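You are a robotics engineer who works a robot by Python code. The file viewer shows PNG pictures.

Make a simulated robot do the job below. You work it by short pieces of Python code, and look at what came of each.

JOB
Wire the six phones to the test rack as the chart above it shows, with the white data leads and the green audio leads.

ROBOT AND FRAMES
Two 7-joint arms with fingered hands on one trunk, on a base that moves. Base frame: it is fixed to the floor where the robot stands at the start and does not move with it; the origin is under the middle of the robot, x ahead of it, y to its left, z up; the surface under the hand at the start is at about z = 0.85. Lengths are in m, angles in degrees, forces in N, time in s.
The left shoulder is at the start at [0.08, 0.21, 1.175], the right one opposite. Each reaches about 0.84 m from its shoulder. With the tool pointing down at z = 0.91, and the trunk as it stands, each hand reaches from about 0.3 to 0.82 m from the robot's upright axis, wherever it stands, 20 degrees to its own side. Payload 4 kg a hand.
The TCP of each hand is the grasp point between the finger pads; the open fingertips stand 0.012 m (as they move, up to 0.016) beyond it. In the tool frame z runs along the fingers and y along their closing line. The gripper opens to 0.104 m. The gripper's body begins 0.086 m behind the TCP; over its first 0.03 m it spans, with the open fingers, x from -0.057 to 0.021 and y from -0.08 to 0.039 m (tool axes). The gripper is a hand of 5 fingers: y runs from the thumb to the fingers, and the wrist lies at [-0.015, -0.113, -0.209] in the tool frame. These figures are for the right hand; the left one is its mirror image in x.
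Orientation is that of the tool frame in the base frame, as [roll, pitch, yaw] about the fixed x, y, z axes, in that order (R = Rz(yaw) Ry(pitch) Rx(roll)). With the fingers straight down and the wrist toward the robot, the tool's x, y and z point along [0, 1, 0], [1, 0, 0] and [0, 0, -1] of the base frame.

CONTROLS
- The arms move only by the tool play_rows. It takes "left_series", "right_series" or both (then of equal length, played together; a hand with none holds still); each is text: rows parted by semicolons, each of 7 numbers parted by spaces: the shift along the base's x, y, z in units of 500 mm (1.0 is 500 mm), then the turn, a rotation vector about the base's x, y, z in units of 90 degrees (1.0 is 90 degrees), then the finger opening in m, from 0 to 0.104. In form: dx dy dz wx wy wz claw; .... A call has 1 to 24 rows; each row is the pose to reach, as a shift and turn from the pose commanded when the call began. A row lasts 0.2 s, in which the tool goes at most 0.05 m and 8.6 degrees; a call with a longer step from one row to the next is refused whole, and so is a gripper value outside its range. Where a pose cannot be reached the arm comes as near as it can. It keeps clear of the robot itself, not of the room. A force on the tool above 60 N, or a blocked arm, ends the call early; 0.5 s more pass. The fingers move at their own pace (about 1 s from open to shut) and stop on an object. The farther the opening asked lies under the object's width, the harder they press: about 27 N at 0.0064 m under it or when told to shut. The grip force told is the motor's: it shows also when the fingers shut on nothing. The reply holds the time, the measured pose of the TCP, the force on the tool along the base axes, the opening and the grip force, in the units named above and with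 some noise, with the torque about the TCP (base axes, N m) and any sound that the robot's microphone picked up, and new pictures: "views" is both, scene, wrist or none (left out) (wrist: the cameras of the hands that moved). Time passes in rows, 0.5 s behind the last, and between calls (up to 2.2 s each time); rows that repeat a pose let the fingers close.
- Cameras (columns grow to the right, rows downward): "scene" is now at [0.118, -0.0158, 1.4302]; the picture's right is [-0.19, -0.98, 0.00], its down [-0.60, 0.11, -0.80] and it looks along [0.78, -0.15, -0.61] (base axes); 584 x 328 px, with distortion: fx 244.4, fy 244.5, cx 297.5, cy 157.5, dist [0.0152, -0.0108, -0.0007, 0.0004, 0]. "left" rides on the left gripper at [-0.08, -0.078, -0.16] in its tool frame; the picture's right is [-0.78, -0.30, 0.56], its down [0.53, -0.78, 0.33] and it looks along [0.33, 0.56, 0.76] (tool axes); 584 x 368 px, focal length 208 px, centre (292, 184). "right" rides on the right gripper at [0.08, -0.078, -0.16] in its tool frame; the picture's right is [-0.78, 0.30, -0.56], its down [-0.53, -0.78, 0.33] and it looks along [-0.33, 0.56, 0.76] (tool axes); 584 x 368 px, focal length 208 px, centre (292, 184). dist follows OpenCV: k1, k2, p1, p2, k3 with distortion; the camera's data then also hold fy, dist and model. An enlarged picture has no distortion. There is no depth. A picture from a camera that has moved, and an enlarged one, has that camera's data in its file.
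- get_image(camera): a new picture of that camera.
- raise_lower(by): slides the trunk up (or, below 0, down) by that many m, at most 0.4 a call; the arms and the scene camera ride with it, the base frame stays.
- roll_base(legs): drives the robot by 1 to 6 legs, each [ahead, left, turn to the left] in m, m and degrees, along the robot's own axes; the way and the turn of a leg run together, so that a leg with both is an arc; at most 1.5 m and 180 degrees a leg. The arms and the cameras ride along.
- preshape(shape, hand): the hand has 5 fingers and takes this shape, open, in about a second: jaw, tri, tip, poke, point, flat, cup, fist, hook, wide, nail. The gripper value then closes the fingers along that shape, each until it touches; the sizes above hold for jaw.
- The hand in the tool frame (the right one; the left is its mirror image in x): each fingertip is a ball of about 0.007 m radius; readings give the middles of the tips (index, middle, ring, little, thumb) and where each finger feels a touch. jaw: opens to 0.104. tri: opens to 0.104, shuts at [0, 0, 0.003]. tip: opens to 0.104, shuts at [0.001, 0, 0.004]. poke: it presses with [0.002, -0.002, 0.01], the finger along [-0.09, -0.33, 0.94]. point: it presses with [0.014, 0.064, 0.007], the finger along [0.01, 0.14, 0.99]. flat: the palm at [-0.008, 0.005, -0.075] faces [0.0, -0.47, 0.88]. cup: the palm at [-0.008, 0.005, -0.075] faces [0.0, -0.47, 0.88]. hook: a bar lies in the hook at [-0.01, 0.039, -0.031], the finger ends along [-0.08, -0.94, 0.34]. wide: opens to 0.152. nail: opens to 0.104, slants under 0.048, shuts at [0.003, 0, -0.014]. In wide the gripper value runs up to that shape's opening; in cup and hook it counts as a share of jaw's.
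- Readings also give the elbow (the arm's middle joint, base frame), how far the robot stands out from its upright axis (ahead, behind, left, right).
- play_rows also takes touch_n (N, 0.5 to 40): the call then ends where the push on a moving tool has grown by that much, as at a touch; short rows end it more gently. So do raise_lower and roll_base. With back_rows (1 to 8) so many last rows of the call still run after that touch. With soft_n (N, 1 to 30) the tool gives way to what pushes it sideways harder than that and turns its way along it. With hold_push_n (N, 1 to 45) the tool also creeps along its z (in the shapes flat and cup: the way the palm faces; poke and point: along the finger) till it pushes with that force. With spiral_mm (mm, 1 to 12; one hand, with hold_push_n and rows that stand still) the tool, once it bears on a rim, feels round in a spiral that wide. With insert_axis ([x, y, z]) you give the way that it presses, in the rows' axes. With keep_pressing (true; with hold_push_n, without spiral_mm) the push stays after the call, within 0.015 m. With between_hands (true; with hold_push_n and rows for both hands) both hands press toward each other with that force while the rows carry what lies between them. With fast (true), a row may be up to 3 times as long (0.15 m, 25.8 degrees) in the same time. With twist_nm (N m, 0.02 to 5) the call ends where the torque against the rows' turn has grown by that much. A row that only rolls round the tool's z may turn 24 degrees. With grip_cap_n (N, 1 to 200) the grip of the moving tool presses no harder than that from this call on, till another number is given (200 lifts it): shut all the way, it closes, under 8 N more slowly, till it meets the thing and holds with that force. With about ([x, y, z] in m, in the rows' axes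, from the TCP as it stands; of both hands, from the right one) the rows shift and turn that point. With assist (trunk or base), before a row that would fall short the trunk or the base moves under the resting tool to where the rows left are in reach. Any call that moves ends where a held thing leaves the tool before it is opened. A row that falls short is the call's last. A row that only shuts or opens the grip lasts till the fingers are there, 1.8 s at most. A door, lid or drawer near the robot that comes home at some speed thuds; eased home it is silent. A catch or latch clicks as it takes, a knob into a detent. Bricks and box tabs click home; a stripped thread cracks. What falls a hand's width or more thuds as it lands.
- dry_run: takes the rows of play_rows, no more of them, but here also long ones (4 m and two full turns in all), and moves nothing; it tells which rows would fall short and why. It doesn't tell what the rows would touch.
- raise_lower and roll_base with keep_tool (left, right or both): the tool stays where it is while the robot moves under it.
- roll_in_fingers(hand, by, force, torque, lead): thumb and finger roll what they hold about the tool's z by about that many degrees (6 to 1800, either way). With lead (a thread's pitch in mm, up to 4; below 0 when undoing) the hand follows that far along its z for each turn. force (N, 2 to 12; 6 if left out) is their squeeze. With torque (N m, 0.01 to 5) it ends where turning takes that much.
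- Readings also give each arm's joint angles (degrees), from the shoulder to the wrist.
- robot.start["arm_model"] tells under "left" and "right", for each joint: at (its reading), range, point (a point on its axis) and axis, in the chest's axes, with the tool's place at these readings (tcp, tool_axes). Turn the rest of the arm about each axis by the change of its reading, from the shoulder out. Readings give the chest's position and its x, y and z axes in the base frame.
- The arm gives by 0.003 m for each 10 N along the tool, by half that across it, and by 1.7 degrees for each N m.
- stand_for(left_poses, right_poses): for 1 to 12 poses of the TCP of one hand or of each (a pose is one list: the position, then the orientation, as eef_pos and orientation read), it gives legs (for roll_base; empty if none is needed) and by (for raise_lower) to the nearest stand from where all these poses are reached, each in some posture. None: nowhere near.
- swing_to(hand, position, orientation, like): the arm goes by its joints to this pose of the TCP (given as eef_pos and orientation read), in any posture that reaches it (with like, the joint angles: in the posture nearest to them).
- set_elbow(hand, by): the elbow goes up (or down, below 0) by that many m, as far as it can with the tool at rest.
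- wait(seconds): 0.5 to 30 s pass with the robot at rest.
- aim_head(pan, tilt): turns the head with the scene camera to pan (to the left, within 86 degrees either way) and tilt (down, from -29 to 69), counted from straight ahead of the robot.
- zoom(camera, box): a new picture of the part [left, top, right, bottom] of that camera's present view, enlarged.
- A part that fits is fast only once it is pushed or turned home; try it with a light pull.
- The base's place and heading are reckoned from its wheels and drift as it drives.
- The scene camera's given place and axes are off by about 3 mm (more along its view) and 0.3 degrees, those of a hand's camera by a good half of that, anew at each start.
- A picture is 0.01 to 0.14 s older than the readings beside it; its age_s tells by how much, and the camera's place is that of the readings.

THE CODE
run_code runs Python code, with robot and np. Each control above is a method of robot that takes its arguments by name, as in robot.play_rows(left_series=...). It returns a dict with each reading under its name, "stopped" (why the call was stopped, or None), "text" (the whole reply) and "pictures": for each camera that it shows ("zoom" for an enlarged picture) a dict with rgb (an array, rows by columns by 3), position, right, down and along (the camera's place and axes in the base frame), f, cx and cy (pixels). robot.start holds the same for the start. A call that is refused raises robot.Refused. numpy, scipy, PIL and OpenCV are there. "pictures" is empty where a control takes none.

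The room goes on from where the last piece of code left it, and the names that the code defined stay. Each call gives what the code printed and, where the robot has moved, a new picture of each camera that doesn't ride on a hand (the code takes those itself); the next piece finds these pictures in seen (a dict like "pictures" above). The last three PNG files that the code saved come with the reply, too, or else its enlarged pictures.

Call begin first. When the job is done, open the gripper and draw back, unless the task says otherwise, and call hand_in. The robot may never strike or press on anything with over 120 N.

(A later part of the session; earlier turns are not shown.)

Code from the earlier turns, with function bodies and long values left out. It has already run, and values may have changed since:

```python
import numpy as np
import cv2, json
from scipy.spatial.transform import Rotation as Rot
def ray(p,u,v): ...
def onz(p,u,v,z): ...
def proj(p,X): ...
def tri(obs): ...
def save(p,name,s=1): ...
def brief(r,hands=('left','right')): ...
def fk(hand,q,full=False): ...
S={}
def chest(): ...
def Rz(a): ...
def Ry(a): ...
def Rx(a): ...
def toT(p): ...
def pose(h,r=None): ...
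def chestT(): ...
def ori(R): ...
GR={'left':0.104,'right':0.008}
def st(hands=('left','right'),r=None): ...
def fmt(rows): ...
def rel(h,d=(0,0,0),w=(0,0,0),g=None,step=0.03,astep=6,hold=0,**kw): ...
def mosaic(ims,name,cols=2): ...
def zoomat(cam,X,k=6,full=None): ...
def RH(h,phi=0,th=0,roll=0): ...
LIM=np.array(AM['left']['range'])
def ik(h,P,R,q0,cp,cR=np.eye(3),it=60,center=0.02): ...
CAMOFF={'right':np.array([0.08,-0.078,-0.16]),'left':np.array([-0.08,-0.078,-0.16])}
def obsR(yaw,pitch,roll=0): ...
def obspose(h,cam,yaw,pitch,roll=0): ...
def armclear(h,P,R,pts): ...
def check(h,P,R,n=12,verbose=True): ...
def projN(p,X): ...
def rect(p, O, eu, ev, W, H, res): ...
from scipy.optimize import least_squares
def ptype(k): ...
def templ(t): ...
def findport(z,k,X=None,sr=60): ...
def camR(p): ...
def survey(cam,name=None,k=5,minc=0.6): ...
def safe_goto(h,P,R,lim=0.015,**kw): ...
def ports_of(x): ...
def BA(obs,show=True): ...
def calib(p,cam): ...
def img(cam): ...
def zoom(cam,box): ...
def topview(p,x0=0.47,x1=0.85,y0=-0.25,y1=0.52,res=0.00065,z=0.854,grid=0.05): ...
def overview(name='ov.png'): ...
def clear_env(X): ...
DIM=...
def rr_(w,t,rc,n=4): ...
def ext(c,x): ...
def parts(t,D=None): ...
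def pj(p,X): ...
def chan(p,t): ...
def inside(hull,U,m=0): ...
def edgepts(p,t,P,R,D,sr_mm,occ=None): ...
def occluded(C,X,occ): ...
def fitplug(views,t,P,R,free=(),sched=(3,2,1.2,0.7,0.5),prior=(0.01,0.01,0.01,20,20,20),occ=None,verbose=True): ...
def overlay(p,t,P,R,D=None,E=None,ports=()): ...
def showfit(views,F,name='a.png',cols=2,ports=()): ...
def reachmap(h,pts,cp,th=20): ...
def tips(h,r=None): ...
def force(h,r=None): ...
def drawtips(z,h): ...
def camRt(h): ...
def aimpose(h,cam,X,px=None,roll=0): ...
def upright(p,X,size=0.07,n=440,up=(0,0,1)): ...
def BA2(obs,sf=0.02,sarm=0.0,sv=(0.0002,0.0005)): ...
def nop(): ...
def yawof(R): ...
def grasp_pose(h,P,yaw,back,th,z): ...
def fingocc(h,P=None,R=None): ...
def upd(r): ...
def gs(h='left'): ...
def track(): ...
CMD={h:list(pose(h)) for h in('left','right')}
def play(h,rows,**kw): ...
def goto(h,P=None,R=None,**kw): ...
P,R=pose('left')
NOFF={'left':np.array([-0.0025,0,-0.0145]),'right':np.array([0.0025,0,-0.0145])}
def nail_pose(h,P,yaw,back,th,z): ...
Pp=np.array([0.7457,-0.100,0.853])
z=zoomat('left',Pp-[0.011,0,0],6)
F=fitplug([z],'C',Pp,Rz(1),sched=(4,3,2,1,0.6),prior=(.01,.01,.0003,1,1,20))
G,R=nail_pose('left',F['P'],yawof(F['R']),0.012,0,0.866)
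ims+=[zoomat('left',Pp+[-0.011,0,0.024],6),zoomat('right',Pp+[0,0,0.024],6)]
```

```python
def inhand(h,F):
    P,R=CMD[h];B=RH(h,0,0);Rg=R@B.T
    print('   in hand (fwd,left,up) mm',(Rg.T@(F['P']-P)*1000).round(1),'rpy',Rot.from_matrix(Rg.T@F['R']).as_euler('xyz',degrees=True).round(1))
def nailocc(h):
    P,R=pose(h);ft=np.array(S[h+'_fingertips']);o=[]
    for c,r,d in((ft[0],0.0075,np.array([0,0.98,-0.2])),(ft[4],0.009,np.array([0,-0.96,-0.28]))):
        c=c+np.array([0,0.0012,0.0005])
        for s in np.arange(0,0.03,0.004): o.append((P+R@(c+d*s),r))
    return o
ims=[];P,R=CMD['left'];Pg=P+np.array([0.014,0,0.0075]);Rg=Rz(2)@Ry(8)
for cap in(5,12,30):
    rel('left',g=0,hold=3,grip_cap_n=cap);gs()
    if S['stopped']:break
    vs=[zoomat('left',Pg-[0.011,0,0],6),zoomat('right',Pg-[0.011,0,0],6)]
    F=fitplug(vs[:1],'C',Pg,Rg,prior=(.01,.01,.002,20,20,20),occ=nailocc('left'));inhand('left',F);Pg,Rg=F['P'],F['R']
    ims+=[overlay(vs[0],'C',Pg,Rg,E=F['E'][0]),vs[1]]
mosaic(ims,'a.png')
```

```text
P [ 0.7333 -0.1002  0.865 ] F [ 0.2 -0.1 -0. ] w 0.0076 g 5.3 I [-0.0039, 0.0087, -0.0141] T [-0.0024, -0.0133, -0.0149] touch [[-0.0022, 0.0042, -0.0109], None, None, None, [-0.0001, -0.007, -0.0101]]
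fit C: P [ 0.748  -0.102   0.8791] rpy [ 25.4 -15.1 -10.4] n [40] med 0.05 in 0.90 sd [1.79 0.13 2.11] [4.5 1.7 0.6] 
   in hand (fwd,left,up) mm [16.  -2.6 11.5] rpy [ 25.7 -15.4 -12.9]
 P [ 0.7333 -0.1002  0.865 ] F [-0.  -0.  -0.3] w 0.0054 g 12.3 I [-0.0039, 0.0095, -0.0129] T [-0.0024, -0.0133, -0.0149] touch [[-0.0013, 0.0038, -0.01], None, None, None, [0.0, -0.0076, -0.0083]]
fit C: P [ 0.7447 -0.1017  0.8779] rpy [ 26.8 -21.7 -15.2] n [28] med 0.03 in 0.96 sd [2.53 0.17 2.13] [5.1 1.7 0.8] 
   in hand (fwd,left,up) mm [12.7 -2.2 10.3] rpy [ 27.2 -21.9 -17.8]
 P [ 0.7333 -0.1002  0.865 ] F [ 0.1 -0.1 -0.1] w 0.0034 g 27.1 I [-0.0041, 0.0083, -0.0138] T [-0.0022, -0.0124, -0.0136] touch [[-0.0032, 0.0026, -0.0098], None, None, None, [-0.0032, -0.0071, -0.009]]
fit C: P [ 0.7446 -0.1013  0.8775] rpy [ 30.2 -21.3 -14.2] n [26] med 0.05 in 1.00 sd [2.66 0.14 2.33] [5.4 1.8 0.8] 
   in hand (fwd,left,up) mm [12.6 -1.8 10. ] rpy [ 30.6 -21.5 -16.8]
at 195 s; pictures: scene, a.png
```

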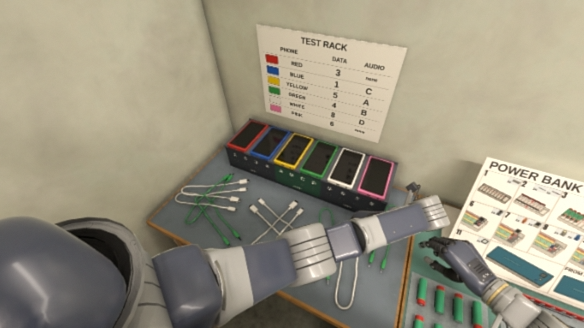

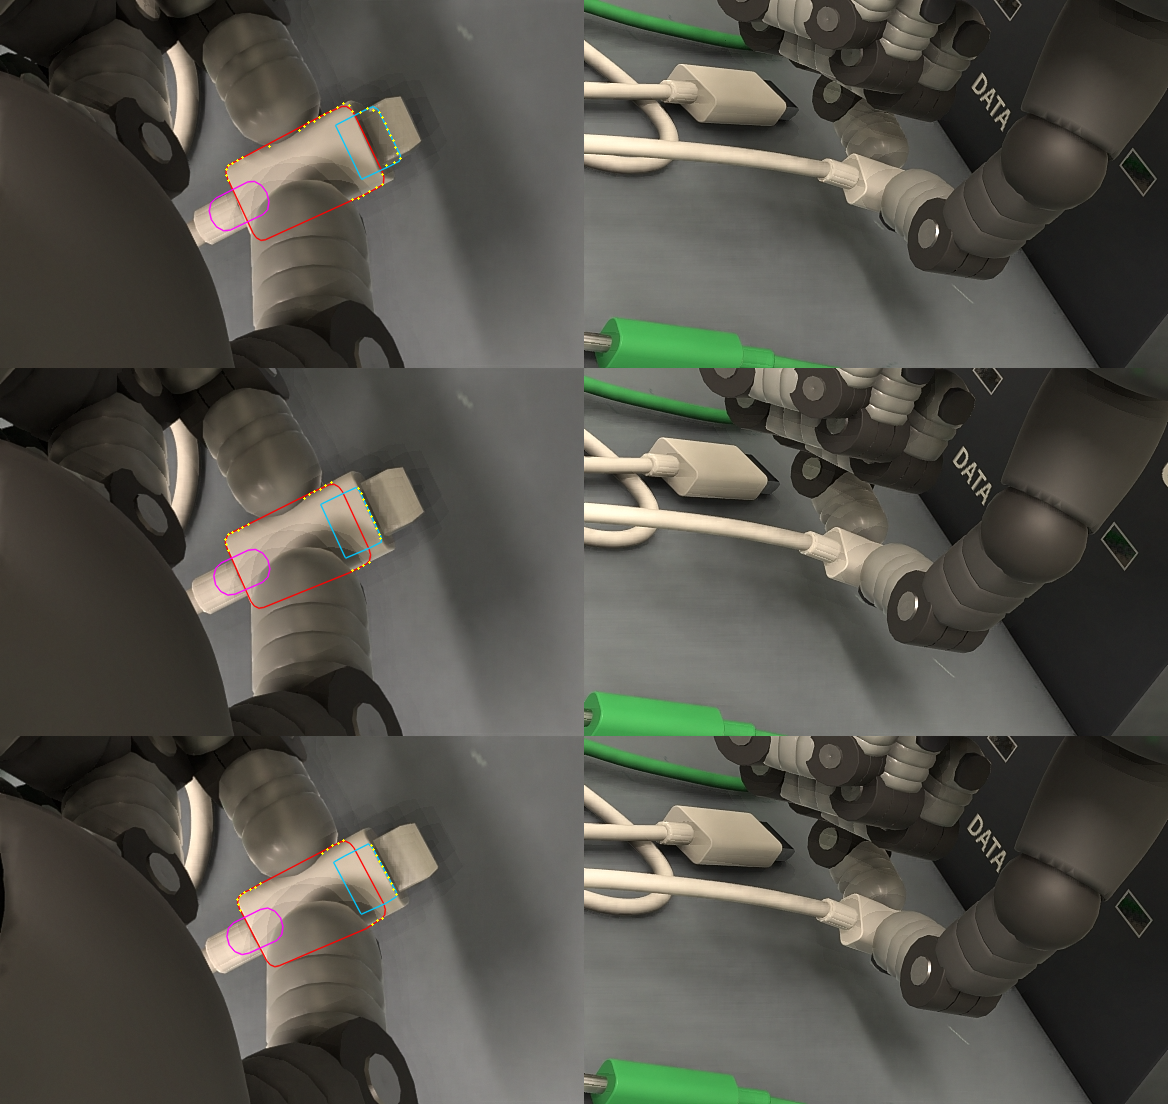

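```python
safe_goto('left',[0.70,-0.09,0.93],RH('left',-20,0));gs()
safe_goto('left',[0.68,-0.10,0.945],RH('left',-80,0));gs()
P,R=CMD['left'];C0=P+R@np.array([-0.0025,-0.0015,-0.008])
f=img('right');z1=zoomat('right',C0,6,f);zl=zoomat('left',C0,6)
safe_goto('left',[0.68,-0.10,0.945],RH('left',-120,0));gs()
P,R=CMD['left'];C1=P+R@np.array([-0.0025,-0.0015,-0.008]);z2=zoomat('right',C1,6)
mosaic([f,zl,upright(z1,C0,0.05,368),upright(z2,C1,0.05,368)],'a.png')
```

```text
P [ 0.7015 -0.0897  0.9285] F [ 0.5 -0.  -0.4] w 0.0029 g 26.7 I [-0.0041, 0.0083, -0.0138] T [-0.0022, -0.0124, -0.0136] touch [[-0.0021, 0.0032, -0.0118], None, None, None, [-0.003, -0.0073, -0.009]]
 P [ 0.6807 -0.1004  0.944 ] F [-0.1  0.6 -1.3] w 0.0021 g 27.2 I [-0.0041, 0.0083, -0.0138] T [-0.0022, -0.0124, -0.0136] touch [[-0.0022, 0.0041, -0.0123], None, None, None, [-0.0029, -0.0075, -0.0095]]
 P [ 0.6807 -0.1     0.9443] F [-0.1  0.3  0.3] w 0.001 g 26.7 I [-0.0044, 0.0081, -0.0136] T [-0.0012, -0.0102, -0.0139] touch [[-0.003, 0.0037, -0.0102], None, None, None, [-0.0024, -0.0064, -0.0083]]
at 200 s; pictures: scene, a.png
```

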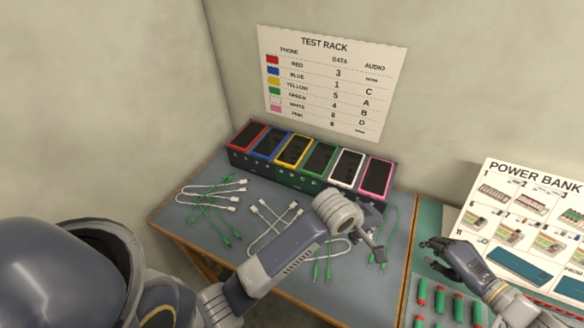

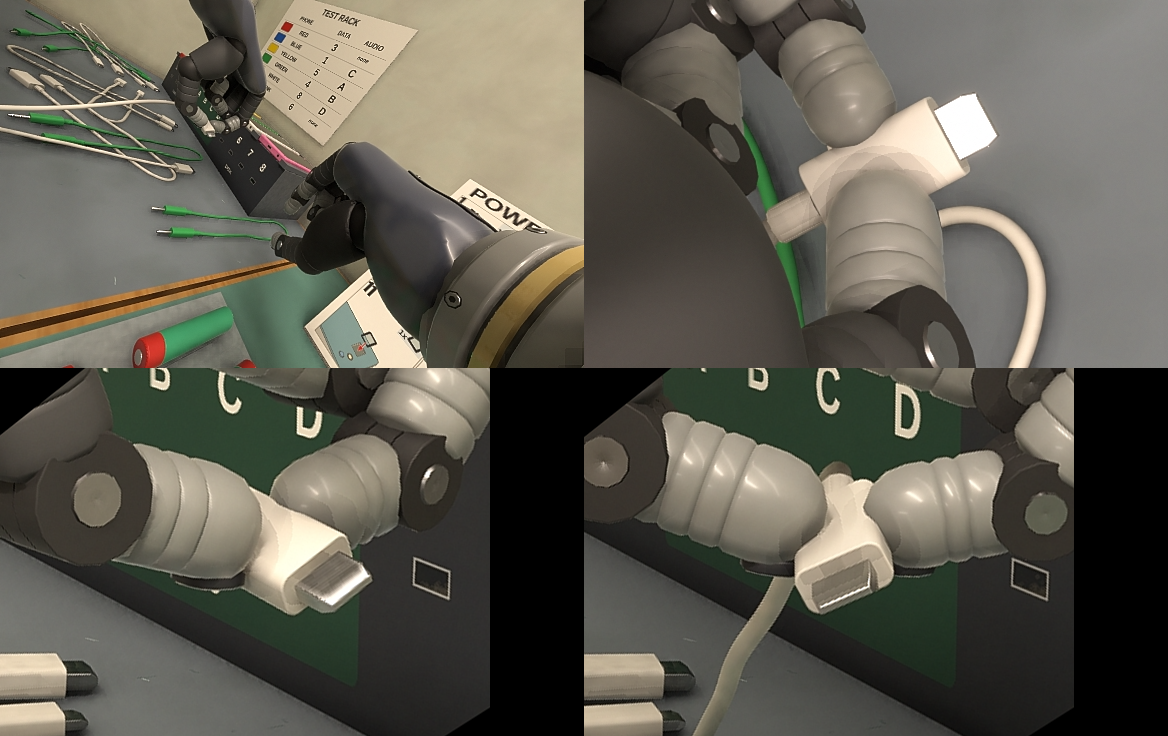

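```python
safe_goto('left',[0.62,-0.17,0.90],RH('left',-40,0));gs()
P,R=CMD['left'];C0=P+R@np.array([-0.0025,-0.0015,-0.008]);f=img('left');UVN=proj(f,C0);print(UVN)
ims=[zoomat('left',UVN,6,f)]
for i in range(3):
    upd(robot.wait(seconds=4));gs();ims.append(zoomat('left',UVN,6,f))
mosaic(ims,'a.png')
```

```text
P [ 0.6205 -0.1708  0.8988] F [-0.2  0.6  0.1] w 0.0008 g 27.2 I [-0.0044, 0.0081, -0.0136] T [-0.0012, -0.0102, -0.0139] touch [[-0.0028, 0.0042, -0.0103], None, None, None, [-0.0037, -0.0075, -0.0082]]
[294.7168 221.8434]
 P [ 0.6198 -0.1703  0.8997] F [ 0.1  0.  -0.1] w 0.0001 g 26.6 I [-0.0039, 0.0089, -0.0129] T [-0.0012, -0.0102, -0.0139] touch [[-0.0036, 0.0051, -0.0111], None, None, None, [-0.0043, -0.0068, -0.0082]]
 P [ 0.6198 -0.1703  0.8997] F [-0.1 -0.  -0.1] w 0.0001 g 27.7 I [-0.0039, 0.0081, -0.0133] T [-0.0033, -0.0108, -0.0142] touch [[-0.0043, 0.0041, -0.011], None, None, None, [-0.0042, -0.0072, -0.0069]]
 P [ 0.6198 -0.1703  0.8997] F [ 0.1 -0.   0. ] w 0.0001 g 26.9 I [-0.0039, 0.0081, -0.0133] T [-0.0033, -0.0108, -0.0142] touch [[-0.0041, 0.0041, -0.0106], None, None, None, [-0.0042, -0.0071, -0.0064]]
at 216 s; pictures: scene, a.png
```

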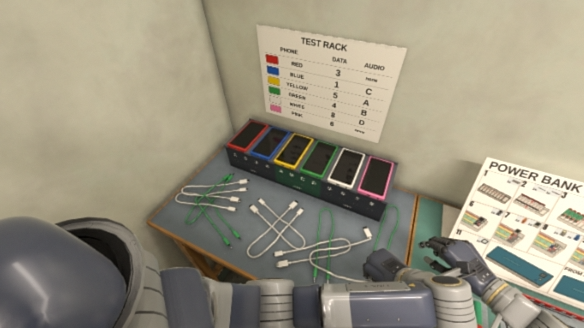

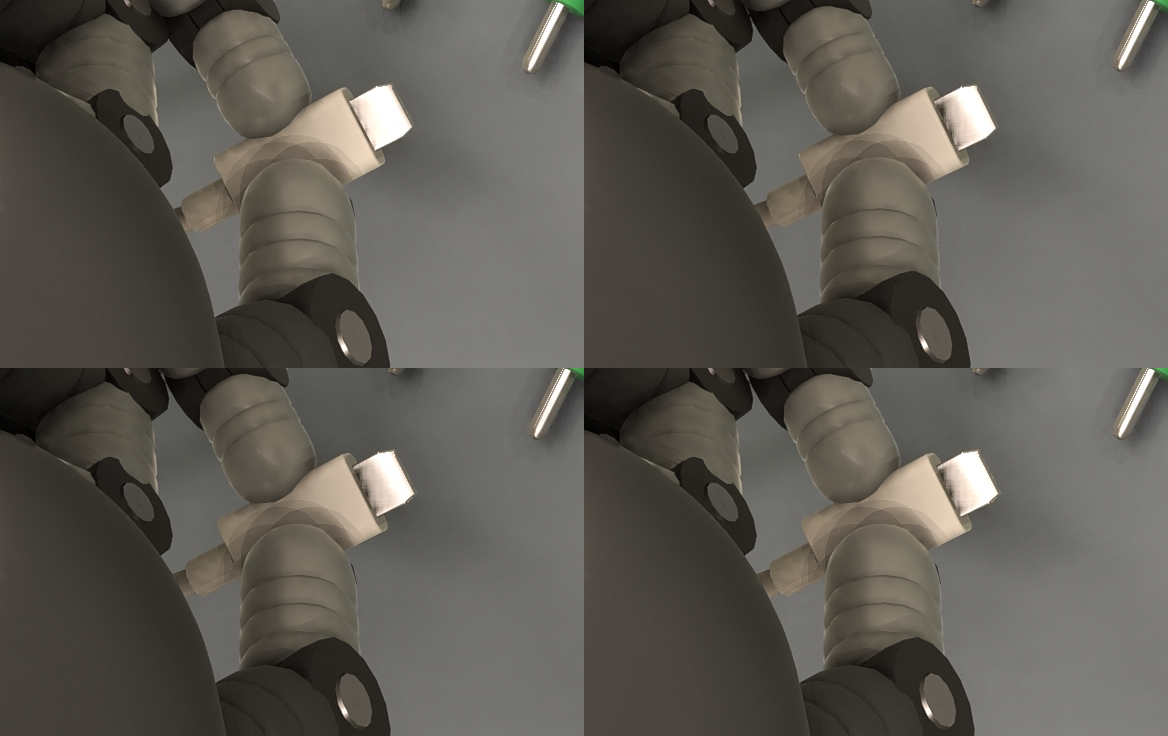

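```python
rel('left',(0,0,-0.04),step=0.01,grip_cap_n=6)
r=rel('left',(0,0,-0.02),step=0.002,touch_n=2.5);gs()
rel('left',g=0.022,hold=2);gs()
rel('left',(0,0,0.05),step=0.01)
safe_goto('left',[0.52,0.25,1.15],RH('left',-70,10));st(['left'])
ov=overview()
```

```text
STOP stopped in row 9 (left hand): the force on the tool changed by as much as was asked; the commanded pose now lies on the row's line, as far along as the tool got
 P [ 0.6211 -0.1696  0.8445] F [ 1.   0.5 -0.2] w 0.0048 g 6.3 I [-0.0042, 0.009, -0.0129] T [-0.0019, -0.0126, -0.0147] touch [[-0.003, 0.0035, -0.0111], None, None, None, [-0.0044, -0.0079, -0.0088]]
 P [ 0.6196 -0.1706  0.8445] F [0.  0.2 0.3] w 0.0231 g 0.0 I [-0.0022, 0.0191, -0.0133] T [-0.0008, -0.0189, -0.0153] touch [None, None, None, None, None]
REFUSED by check [np.float64(0.3380958840535014), np.float64(0.0), array([0.133, 0.143, 0.121, 0.145])]
Traceback (most recent call last):
  File "code47", line 6, in <module>
    safe_goto('left',[0.52,0.25,1.15],RH('left',-70,10));st(['left'])
    ~~~~~~~~~^^^^^^^^^^^^^^^^^^^^^^^^^^^^^^^^^^^^^^^^^^^
  File "code17", line 6, in safe_goto
    if w[0]>0.002 or w[2].min()<lim: print('REFUSED by check',w);raise RuntimeError('check')
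                                                                 ^^^^^^^^^^^^^^^^^^^^^^^^^^^
RuntimeError: check
at 222 s; pictures: scene
```

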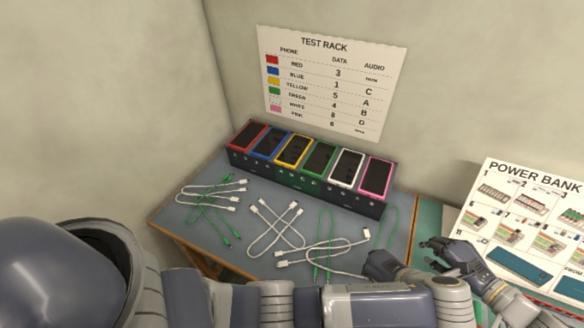

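```python
for P,phi,th in [([0.45,0.40,0.97],-20,20),([0.48,0.40,0.97],-10,20),([0.50,0.42,1.0],0,25),([0.46,0.42,0.95],0,10),([0.52,0.42,0.95],0,20)]:
    print(P,phi,th,end=' ');check('left',np.array(P),RH('left',phi,th))
```

```text
[0.45, 0.4, 0.97] -20 20 check left err 0.0000 marg 4 clear [0.142 0.152 0.116 0.145] q [ -4. -15.  77. 118.  29. -74.  12.] elb [0.22 0.08 1.02]
[0.48, 0.4, 0.97] -10 20 check left err 0.0000 marg 3 clear [0.142 0.152 0.116 0.145] q [ 15.  -6.  51. 119.  11. -74.  24.] elb [0.26 0.07 1.02]
[0.5, 0.42, 1.0] 0 25 check left err 0.0000 marg 3 clear [0.142 0.152 0.115 0.146] q [ 23.   2.  42. 120.   3. -77.  33.] elb [0.3  0.08 1.01]
[0.46, 0.42, 0.95] 0 10 check left err 0.0000 marg 3 clear [0.142 0.152 0.115 0.142] q [ 26.  -2.  36. 115.  -9. -77.  31.] elb [0.28 0.07 1.01]
[0.52, 0.42, 0.95] 0 20 check left err 0.0000 marg 4 clear [0.142 0.152 0.115 0.142] q [ 19.  -0.  38. 112.  -6. -71.  39.] elb [0.29 0.08 1.01]
at 222 s; pictures: none, as the robot has not moved
```

```python
STOW=(np.array([0.47,0.42,0.97]),RH('left',-10,20))
safe_goto('left',[0.63,-0.05,0.97],RH('left',-50,15))
safe_goto('left',[0.60,0.30,0.97],RH('left',-30,20));safe_goto('left',*STOW);st(['left'])
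ov=overview()
```

```text
t=229.3 stopped=None
 left: P [0.4698 0.4203 0.9695] rpy [-179.8   20.5  169.9] F [ 0.5 -0.3 -0.8] w 0.0231 g 0.0 q [39.8, -1.2, 33.9, 117.1, 13.3, -76.5, 14.9] elb [0.289 0.074 1.011]
at 229 s; pictures: scene, ov.png
```

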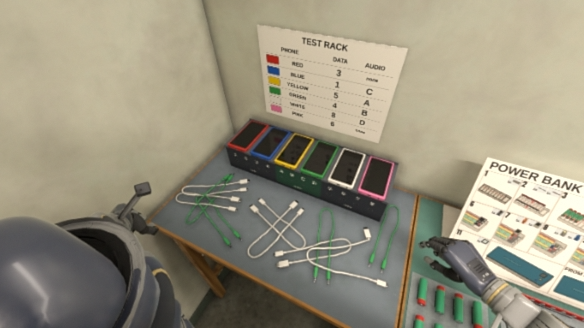

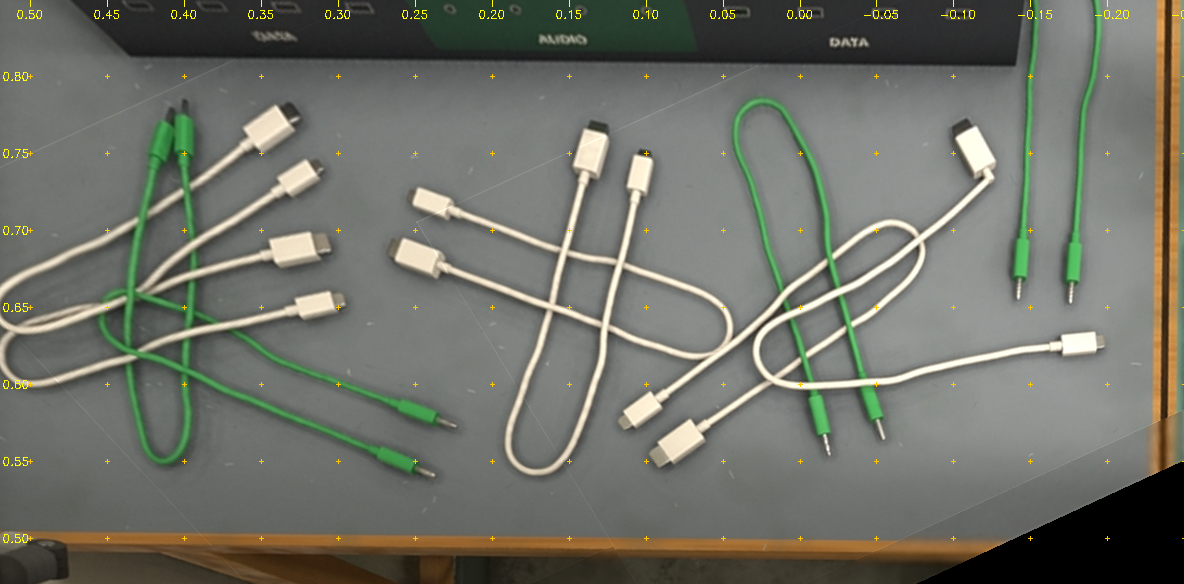

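```python
f=img('scene');z=zoomat('scene',[0.66,0.42,0.855],6,f);fl=img('left');zl=zoomat('left',[0.66,0.42,0.855],3,fl)
save(z,'a.png',2);mosaic([fl,zl],'b.png')
```

```text
at 229 s; pictures: a.png, b.png
```

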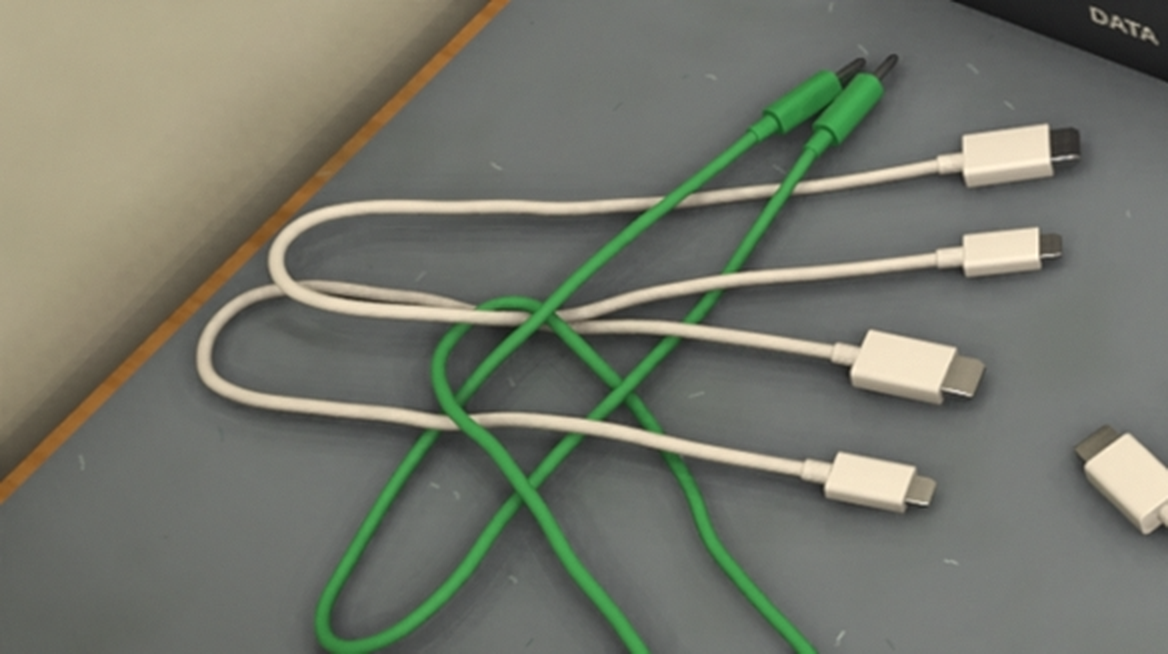

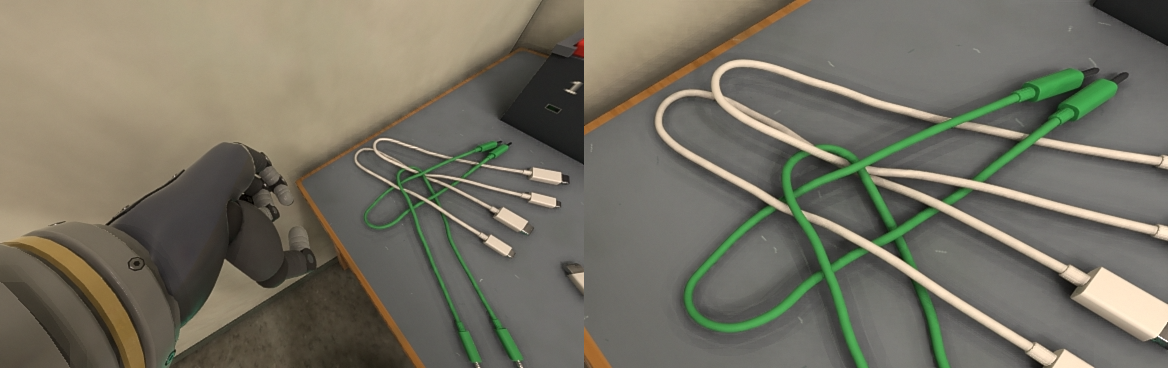

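```python
def handspheres(h,P,R):
    s=1 if h=='right' else -1
    L=[((0,0.012,0.002),0.012),((0,-0.014,0.002),0.012),((-0.003,0.025,-0.03),0.016),((0,-0.028,-0.03),0.014),((-0.03,0.015,-0.045),0.028),((-0.015,0.02,-0.08),0.035),((0,-0.035,-0.075),0.02),
       ((-0.015,-0.02,-0.11),0.04),((-0.015,-0.06,-0.14),0.042),((-0.015,-0.09,-0.18),0.045),((0.08,-0.078,-0.16),0.03),((0.04,-0.08,-0.165),0.02)]
    C=np.array([l[0] for l in L])*[s,1,1];return P+C@R.T,np.array([l[1] for l in L])
def armspheres(h,P,R,pts):
    C,r=handspheres(h,P,R)
    return np.r_[C,np.linspace(pts[1],pts[3],5),np.linspace(pts[3],pts[5],7)],np.r_[r,[0.062]*5,[0.055]*7]
def sep(a,b): return (np.linalg.norm(a[0][:,None]-b[0][None],axis=2)-a[1][:,None]-b[1][None]).min()
def pixof(h,P,R,X):
    q=camRt(h).T@(R.T@(X-P)-CAMOFF[h]);return q[:2]/max(q[2],1e-3)*208+[292,184],q[2]
def freeview(h,uv):
    u,v=uv;u=u if h=='right' else 584-u
    return min(u-30,v-30,338-v,554-u,max(245-u,112-v))
from scipy.optimize import minimize
def find_obs(T,cp,q0,left=None,alpha=85,el=15,dist=0.22,starts=8,seed=0,h='right',wal=1.0,reg=0.0):
    rng=np.random.default_rng(seed);best=[];sg=1 if h=='right' else -1
    def ev(q):
        p_,R,pts,_=fk(h,q,True);P=cp+p_;pts=cp+pts;c=P+R@CAMOFF[h];d=T-c;D=np.linalg.norm(d)
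        a=sg*np.degrees(np.arctan2(d[1],d[0]));e=np.degrees(np.arcsin(-d[2]/D));uv,_=pixof(h,P,R,T)
        sp=armspheres(h,P,R,pts);cl=(clear_env(sp[0])-sp[1]).min();sl=sep(sp,left) if left is not None else 1
        body=(np.linalg.norm(sp[0][np.r_[0:12,15:24],:2]-cp[:2],axis=1)-sp[1][np.r_[0:12,15:24]]).min()-0.17
        m=np.minimum(q-LIM[:,0],LIM[:,1]-q)
        return dict(P=P,R=R,cam=c,a=a,e=e,D=D,fv=freeview(h,uv),uv=uv,cl=cl,sl=sl,m=m,body=body,q=q)
    def res(q):
        o=ev(q);ng=lambda x:np.minimum(x,0)
        return np.r_[wal*(o['a']-alpha)/4,(o['e']-el)/6,(o['D']-dist)/0.04,ng(o['fv']-10)/4,ng(o['cl']-0.035)/0.002,ng(o['sl']-0.04)/0.003,ng(o['body'])/0.005,ng(o['m']-15)/2,(q-q0)*(0.004+reg)]
    for k in range(starts):
        qs=np.clip(np.array(q0)+(rng.normal(size=7)*40 if k else 0),LIM[:,0]+5,LIM[:,1]-5)
        s=least_squares(res,qs,max_nfev=60,x_scale=20);best.append((s.cost,ev(s.x)))
    best.sort(key=lambda b:b[0]);return best
def showobs(c,o): print(f"cost {c:.1f} a {o['a']:.0f} e {o['e']:.0f} D {o['D']:.2f} uv {o['uv'].round()} cl {o['cl']:.3f} sl {o['sl']:.3f} m {o['m'].min():.0f} cam {o['cam'].round(3)} P {o['P'].round(3)} q {o['q'].round()}")
cp,_=chestT();qr=np.array(S['right_joint angles']);print(qr)
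for y0 in(0.398,0.263,0.129):
    Pl=np.array([0.775,y0,0.906]);Rl=RH('left',0,10);q,e,m,pts=ik('left',Pl,Rl,[30,40,-30,60,-15,-80,90],cp);L=armspheres('left',Pl,Rl,pts)
    print('port y',y0,'left marg',m)
    for c,o in find_obs(np.array([0.80,y0,0.898]),cp,qr,L)[:3]: showobs(c,o)
```

```text
[  72.5   63.1 -124.    87.6   10.4   25.2   41.6]
port y 0.398 left marg 39.2777678633242
cost 11.7 a 79 e 24 D 0.39 uv [235. 193.] cl 0.035 sl 0.100 m 37 cam [0.734 0.044 1.057] P [0.726 0.203 0.944] q [-19.  58. -96.  39.  78.   3. 124.]
cost 30.8 a 70 e 19 D 0.49 uv [223. 113.] cl 0.035 sl 0.202 m 28 cam [ 0.638 -0.037  1.059] P [0.691 0.072 0.906] q [   6.   64. -119.   60.   55.   12.   80.]
cost 38.7 a 69 e 10 D 0.53 uv [104.  60.] cl 0.035 sl 0.097 m 46 cam [ 0.612 -0.09   0.986] P [0.51  0.075 0.97 ] q [ 61.   1. -98.  83.  79. -60.  86.]
port y 0.263 left marg 27.452621170019455
cost 6.9 a 76 e 22 D 0.32 uv [300. 103.] cl 0.035 sl 0.045 m 14 cam [ 0.726 -0.026  1.017] P [0.667 0.154 0.971] q [ -17.   60. -132.   34.   69.   50.  158.]
cost 23.7 a 69 e 12 D 0.44 uv [176. 120.] cl 0.035 sl 0.078 m 38 cam [ 0.646 -0.145  0.987] P [0.589 0.041 0.967] q [ 69.   1. -98.  84.  75. -53.  92.]
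cost 26.2 a 69 e 24 D 0.45 uv [278.  40.] cl 0.034 sl 0.185 m 20 cam [ 0.654 -0.122  1.081] P [ 0.678 -0.057  0.898] q [ -23.   29.   15.   64. -142.   83.  152.]
port y 0.129 left marg 19.164734185475297
cost 3.7 a 81 e 20 D 0.31 uv [221. 161.] cl 0.035 sl 0.039 m 66 cam [ 0.754 -0.16   1.006] P [0.703 0.022 0.954] q [ 24.  33. -74.  70.  91. -41. 106.]
cost 4.0 a 83 e 19 D 0.33 uv [244.  40.] cl 0.035 sl 0.040 m 46 cam [ 0.762 -0.178  1.004] P [ 0.905 -0.047  1.018] q [  15.   70. -101.   51.    0.   19.    1.]
cost 18.0 a 71 e 32 D 0.38 uv [ 40. 191.] cl 0.034 sl 0.108 m 58 cam [ 0.698 -0.175  1.101] P [ 0.872 -0.126  1.027] q [ 36.  56. -89.  70. -19.   2.  84.]
at 229 s; pictures: none, as the robot has not moved
```

```python
ZT=0.8495;SHAPE={'left':'nail','right':'tip'}
def shape(h,s,g):
    if SHAPE[h]!=s: upd(robot.preshape(shape=s,hand=h));SHAPE[h]=s;GR[h]=0.104
    rel(h,g=g)
def coarse(z,t,P,yaw,rng=0.012,arng=30):
    D=DIM[t];res=0.0004;n=int((rng+0.03)/res);C=np.array(P)-Rz(yaw)[:,0]*D['L']/2;zz=ZT+D['t']*0.65
    im=rect(z,[C[0]+n*res,C[1]+n*res,zz],[0,-1,0],[-1,0,0],2*n+1,2*n+1,res).astype(np.float32)
    if t=='J': m=np.clip(((im[...,1]-(im[...,0]+im[...,2])/2)/(im[...,1]+20)-0.12)/0.15,0,1)
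    else:
        g=im.mean(2);bg=np.median(g[g>25]);hi=np.percentile(g,98);m=np.clip((g-bg-0.25*(hi-bg))/(0.3*(hi-bg)+1),0,1)
    k=int(0.028/res);j,i=np.mgrid[-k:k+1,-k:k+1];X=-j*res;Y=-i*res;best=(-9,)
    for a in np.arange(yaw-arng,yaw+arng+1,3):
        c,s=np.cos(np.radians(a)),np.sin(np.radians(a));u=X*c+Y*s;v=-X*s+Y*c
        ins=(abs(u)<D['L']/2)&(abs(v)<D['w']/2);ring=(abs(u)<D['L']/2+0.004)&(abs(v)<D['w']/2+0.004)&~((abs(u)<D['L']/2+0.001)&(abs(v)<D['w']/2+0.001))&(abs(v)>0.003)
        K=(ins/ins.sum()-ring/ring.sum()).astype(np.float32);sc=cv2.matchTemplate(m.astype(np.float32),K,cv2.TM_CCORR);jj,ii=np.unravel_index(sc.argmax(),sc.shape)
        if sc.max()>best[0]: best=(float(sc.max()),a,np.array([C[0]+(n-jj-k)*res,C[1]+(n-ii-k)*res,ZT+D['t']/2]))
    return best[2]+Rz(best[1])[:,0]*D['L']/2,best[1],best[0]
def travel(h,P,R,zs=0.97,**kw):
    P0,R0=CMD[h];P=np.array(P,float)
    if np.linalg.norm((P-P0)[:2])>0.03 or Rot.from_matrix(R@R0.T).magnitude()>0.5:
        if P0[2]<zs-0.005: safe_goto(h,np.r_[min(P0[0],0.76),P0[1],zs],R0,**kw)
        if P[2]<zs-0.005: safe_goto(h,np.r_[min(P[0],0.76),P[1],zs],R,**kw)
    return safe_goto(h,P,R,**kw)
LAST={}
def locate(h,t,P,yaw,hy=None,th=0,move=True,rng=0.012,arng=30,zs=0.95,name='a.png'):
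    P=np.r_[P[:2],ZT+DIM[t]['t']/2];hy=yaw if hy is None else hy
    if move:
        G=P-Rz(yaw)[:,0]*DIM[t]['L']/2-Rz(hy)[:,0]*0.004;G[2]=0.90
        travel(h,G,RH(h,hy,th),zs=zs)
    z=zoomat(h,P-Rz(yaw)[:,0]*0.011,4)
    P1,a,sc=coarse(z,t,P,yaw,rng,arng);z=zoomat(h,P1-Rz(a)[:,0]*0.011,6)
    F=fitplug([z],t,P1,Rz(a),sched=(2,1.2,0.7,0.5),prior=(.004,.004,.0002,4,4,10),occ=(nailocc if SHAPE[h]=='nail' else fingocc)(h))
    F['yaw']=yawof(F['R']);F['sc']=sc;LAST['loc']=[overlay(z,t,F['P'],F['R'],E=F['E'][0]),zoomat(h,P1-Rz(a)[:,0]*0.011,2.5)['rgb']]
    if name: mosaic(LAST['loc'],name)
    return F
def touchdown(h,dz=0.016,n=2.5):
    r=play(h,[((0,0,-0.002*(i+1)),(0,0,0),GR[h]) for i in range(int(round(dz/0.002)))],touch_n=n)
    if not r['stopped']: print('no touch')
    return pose(h)[0][2]
def drag(h,F,to,yaw=None,hy=None,back=None,extra=0.007,via=()):
    t=F['t'];D=DIM[t];back=D['L']/2 if back is None else back;hy=F['yaw'] if hy is None else hy
    shape(h,'tip',D['w']+extra)
    G=F['P']-Rz(F['yaw'])[:,0]*back;G[2]=0.868;goto(h,G,RH(h,hy,0),step=0.015)
    z=touchdown(h);print('touch z',z)
    if z>0.8655: print('too high');rel(h,(0,0,0.03));return False
    rel(h,(0,0,0.0004),g=D['w']-0.001,hold=1,grip_cap_n=3);gs(h)
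    yaw=F['yaw'] if yaw is None else yaw
    G=np.r_[to[:2],0]-Rz(yaw)[:,0]*back;G[2]=CMD[h][0][2]
    for v in via: goto(h,np.r_[v[:2],G[2]],step=0.008)
    goto(h,G,RH(h,hy+yaw-F['yaw'],0),step=0.008,astep=5);gs(h)
    rel(h,g=D['w']+extra);rel(h,(0,0,0.04),step=0.02);return True
safe_goto('left',[0.56,0.30,0.95],RH('left',-70,10))
shape('left','tip',0.018)
F=locate('left','J',[0.578,0.236],-113,th=5);st(['left'])
```

```text
fit J: P [0.5776 0.2337 0.854 ] rpy [   5.4    0.8 -110.3] n [56] med 0.01 in 0.95 sd [8.   0.14 0.43] [1.9 8.1 2.2] 
t=237.7 stopped=None
 left: P [0.5832 0.2486 0.9009] rpy [-179.7    5.3   66.9] F [-0.2  0.2 -0.4] w 0.0189 g 0.1 q [29.7, 7.1, 21.9, 98.5, 34.4, -97.4, -66.0] elb [0.318 0.101 1.009]
at 238 s; pictures: scene, a.png
```

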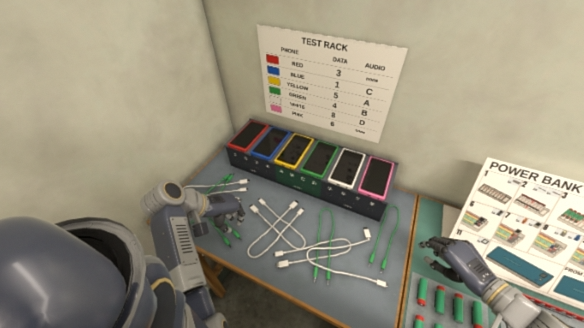

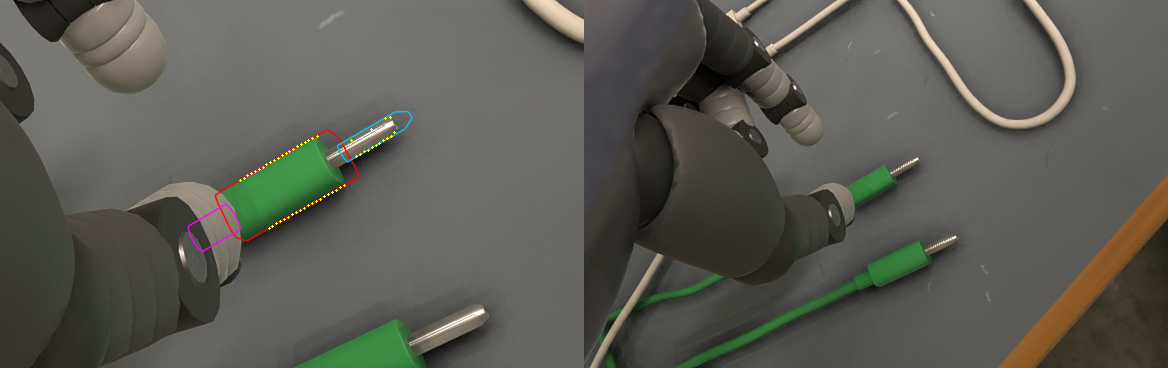

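```python
def locate(h,t,P,yaw,hy=None,th=0,move=True,rng=0.012,arng=30,zs=0.95,name='a.png',hz=0.90):
    P=np.r_[P[:2],ZT+DIM[t]['t']/2];hy=yaw if hy is None else hy
    if move:
        G=P-Rz(yaw)[:,0]*DIM[t]['L']/2-Rz(hy)[:,0]*0.02;G[2]=hz
        travel(h,G,RH(h,hy,th),zs=zs)
    z=zoomat(h,P-Rz(yaw)[:,0]*0.011,4)
    P1,a,sc=coarse(z,t,P,yaw,rng,arng);z=zoomat(h,P1-Rz(a)[:,0]*0.011,6)
    F=fitplug([z],t,P1,Rz(a),sched=(3,2,1.2,0.7,0.5),prior=(.004,.004,.0002,3,3,10),occ=(nailocc if SHAPE[h]=='nail' else fingocc)(h))
    F['yaw']=yawof(F['R']);F['sc']=sc;LAST['loc']=[overlay(z,t,F['P'],F['R'],E=F['E'][0]),zoomat(h,P1-Rz(a)[:,0]*0.011,2.5)['rgb']]
    if name: mosaic(LAST['loc'],name)
    return F
F=locate('left','J',F['P'],F['yaw']);l0=LAST['loc']
drag('left',F,[0.607,0.236],-103)
F=locate('left','J',[0.545,0.249],-112);mosaic(l0+LAST['loc'],'a.png')
```

```text
fit J: P [0.5787 0.2356 0.854 ] rpy [   5.    -2.3 -111.4] n [86] med 0.02 in 0.99 sd [0.35 0.13 0.42] [1.5 4.1 1.1] 
touch z 0.8619
 P [0.5823 0.2457 0.8615] F [0.4 0.6 0.2] w 0.012 g 3.3 I [-0.0011, 0.0088, 0.003] T [0.0, -0.0122, 0.0018] touch [[-0.0011, 0.0024, 0.0045], None, None, None, [0.0005, -0.0064, 0.0054]]
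 P [0.6112 0.2489 0.8623] F [-1.1 -0.3  1.1] w 0.012 g 3.5 I [-0.0011, 0.0088, 0.003] T [0.0, -0.0122, 0.0018] touch [[-0.0021, 0.0015, 0.0045], None, None, None, [0.0004, -0.0054, 0.0057]]
fit J: P [0.5469 0.2528 0.854 ] rpy [   3.9   -1.6 -113.2] n [90] med 0.04 in 0.99 sd [0.3  0.15 0.44] [1.2 3.4 1. ]
at 249 s; pictures: scene, a.png
```

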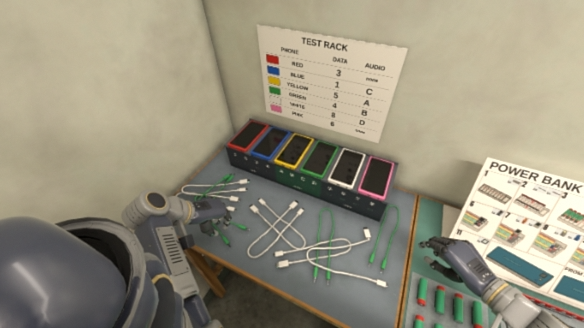

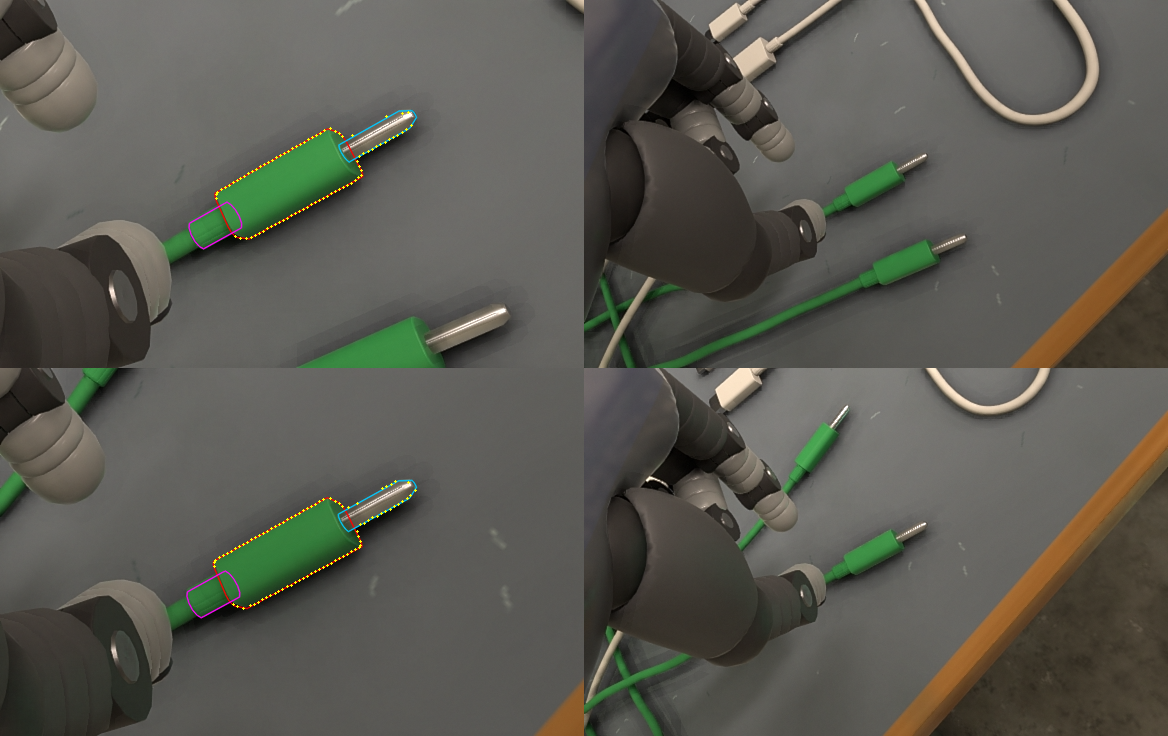

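```python
BACK={'A':0.0165,'C':0.0135,'J':0.015}
HELD={}
def pinchpt(h,P=None,R=None):
    if P is None: P,R=CMD[h]
    return P+R@(NOFF[h]+[0,-0.0012,0.005])
def nailpick(h,F,th=0,cap=12,back=None,extra=0.010,lift=0.024,roll=0,hy=None):
    t=F['t'];D=DIM[t];back=BACK[t] if back is None else back;hy=F['yaw'] if hy is None else hy
    if SHAPE[h]!='nail': 
        if CMD[h][0][2]<0.89: rel(h,(0,0,0.895-CMD[h][0][2]))
    shape(h,'nail',D['w']+extra)
    R=RH(h,hy,th,roll);G=F['P']-Rz(F['yaw'])[:,0]*back;G[2]=0.878;G=G-R@NOFF[h]
    goto(h,G+[0,0,0.012],R,step=0.015);goto(h,G-[0,0,0.011],R,step=0.012)
    z=touchdown(h);gs(h)
    if z>0.8475 and not LAST.get('force'): print('too high',z);LAST['pk']=[zoomat(h,pinchpt(h),3)['rgb']];rel(h,(0,0,0.03));return False
    rel(h,hold=2,hold_push_n=3)
    rel(h,g=0,hold=3,hold_push_n=3,grip_cap_n=5);gs(h)
    rel(h,(0,0,lift),step=0.008,hold=1);gs(h)
    if S['stopped'] or not any(S.get(h+'_touch') or []): print('NOT HELD');LAST['pk']=[zoomat(h,pinchpt(h),3)['rgb']];return False
    if cap>5: rel(h,g=0,hold=2,grip_cap_n=cap);gs(h)
    HELD[h]=dict(t=t,back=back);LAST['pk']=[zoomat(h,pinchpt(h),6)['rgb']];return True
ok=nailpick('left',F);mosaic(LAST['pk'],'a.png',1)
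```

```text
P [0.5555 0.2699 0.842 ] F [0.5 0.4 2.7] w 0.0194 g 0.0 I [-0.0033, 0.0159, -0.0145] T [-0.0022, -0.0175, -0.0148] touch [[-0.0064, 0.0131, -0.0078], None, None, None, None]
 P [0.5555 0.2702 0.8425] F [0.6 0.1 3.2] w 0.0046 g 5.3 I [-0.004, 0.0082, -0.0135] T [-0.0025, -0.0123, -0.0151] touch [[-0.0056, 0.0056, -0.0098], None, None, None, [-0.0019, -0.0058, -0.0135]]
 P [0.5542 0.2707 0.867 ] F [-0.2  0.3  0.1] w 0.0037 g 4.8 I [-0.0036, 0.0069, -0.0133] T [-0.0034, -0.0121, -0.0153] touch [[-0.0042, 0.0024, -0.0119], None, None, None, [-0.0024, -0.0055, -0.0131]]
 P [0.5542 0.2701 0.8667] F [ 0.  -0.3 -0. ] w 0.0025 g 11.8 I [-0.0036, 0.0069, -0.0133] T [-0.0028, -0.0109, -0.0147] touch [[-0.0017, 0.0017, -0.0096], None, None, None, [-0.0017, -0.0063, -0.0107]]
at 260 s; pictures: scene, a.png
```

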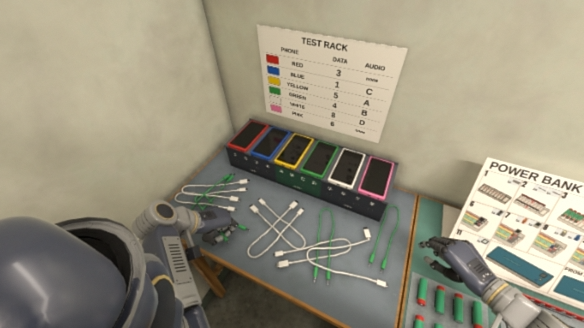

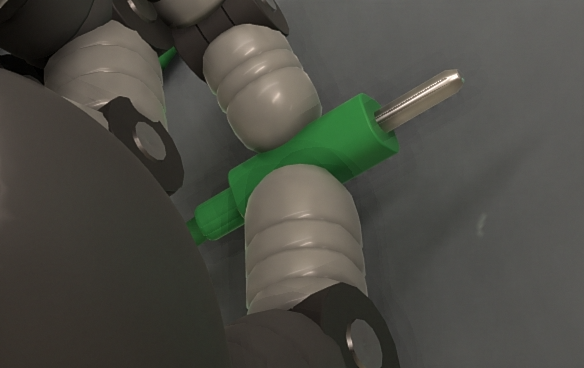

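```python
def pile(X=(0.66,0.38,0.87)):
    return [zoomat('scene',X,3.2),upright(zoomat('right',X,3),X,0.26,328)]
safe_goto('left',[0.62,0.26,0.98],RH('left',-90,0),step=0.02);gs();a=pile()
safe_goto('left',[0.70,0.17,1.02],RH('left',-70,0),step=0.02);gs();b=pile()
mosaic(a+b,'a.png')
```

```text
P [0.6185 0.2586 0.9803] F [-0.5 -0.2 -0.9] w 0.0028 g 11.8 I [-0.0036, 0.0069, -0.0133] T [-0.0028, -0.0109, -0.0147] touch [[-0.0017, 0.0013, -0.0098], None, None, None, [-0.0015, -0.0059, -0.012]]
 P [0.6989 0.1684 1.0186] F [-0.3 -0.4  0.3] w 0.0028 g 11.8 I [-0.0036, 0.0069, -0.0133] T [-0.0028, -0.0109, -0.0147] touch [[-0.0019, 0.0023, -0.0095], None, None, None, [-0.0013, -0.0057, -0.0104]]
at 265 s; pictures: scene, a.png
```

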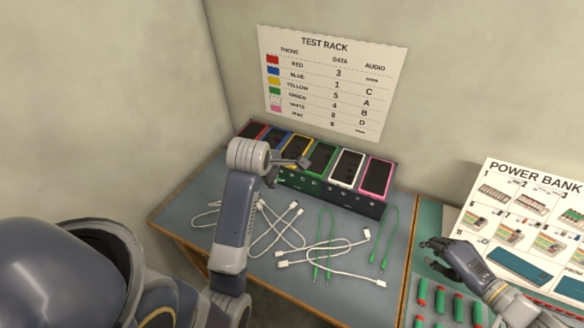

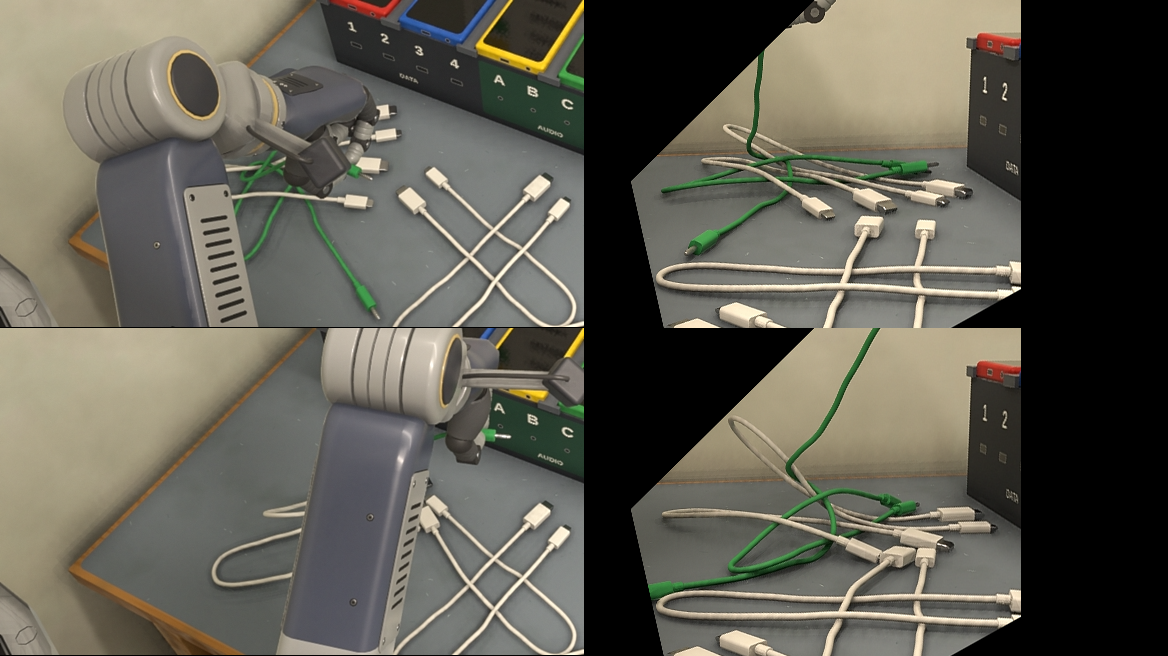

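```python
safe_goto('left',[0.70,0.30,1.10],RH('left',-60,35),step=0.02);gs();a=pile((0.66,0.35,0.92))
safe_goto('left',[0.70,0.33,1.17],RH('left',-50,55),step=0.02);gs();b=pile((0.66,0.35,0.94))
mosaic(a+b,'a.png')
```

```text
P [0.699  0.2992 1.0996] F [-0.3  0.1 -0.5] w 0.0027 g 12.2 I [-0.0061, 0.0074, -0.0141] T [-0.0034, -0.0115, -0.0157] touch [[-0.0055, 0.0027, -0.0104], None, None, None, [-0.0033, -0.0059, -0.0121]]
 P [0.6983 0.3307 1.1694] F [ 0.4 -1.3 -0.5] w 0.0027 g 12.1 I [-0.0061, 0.0074, -0.0141] T [-0.0034, -0.0115, -0.0157] touch [[-0.0045, 0.0019, -0.0109], None, None, None, [-0.0041, -0.0061, -0.0119]]
at 270 s; pictures: scene, a.png
```

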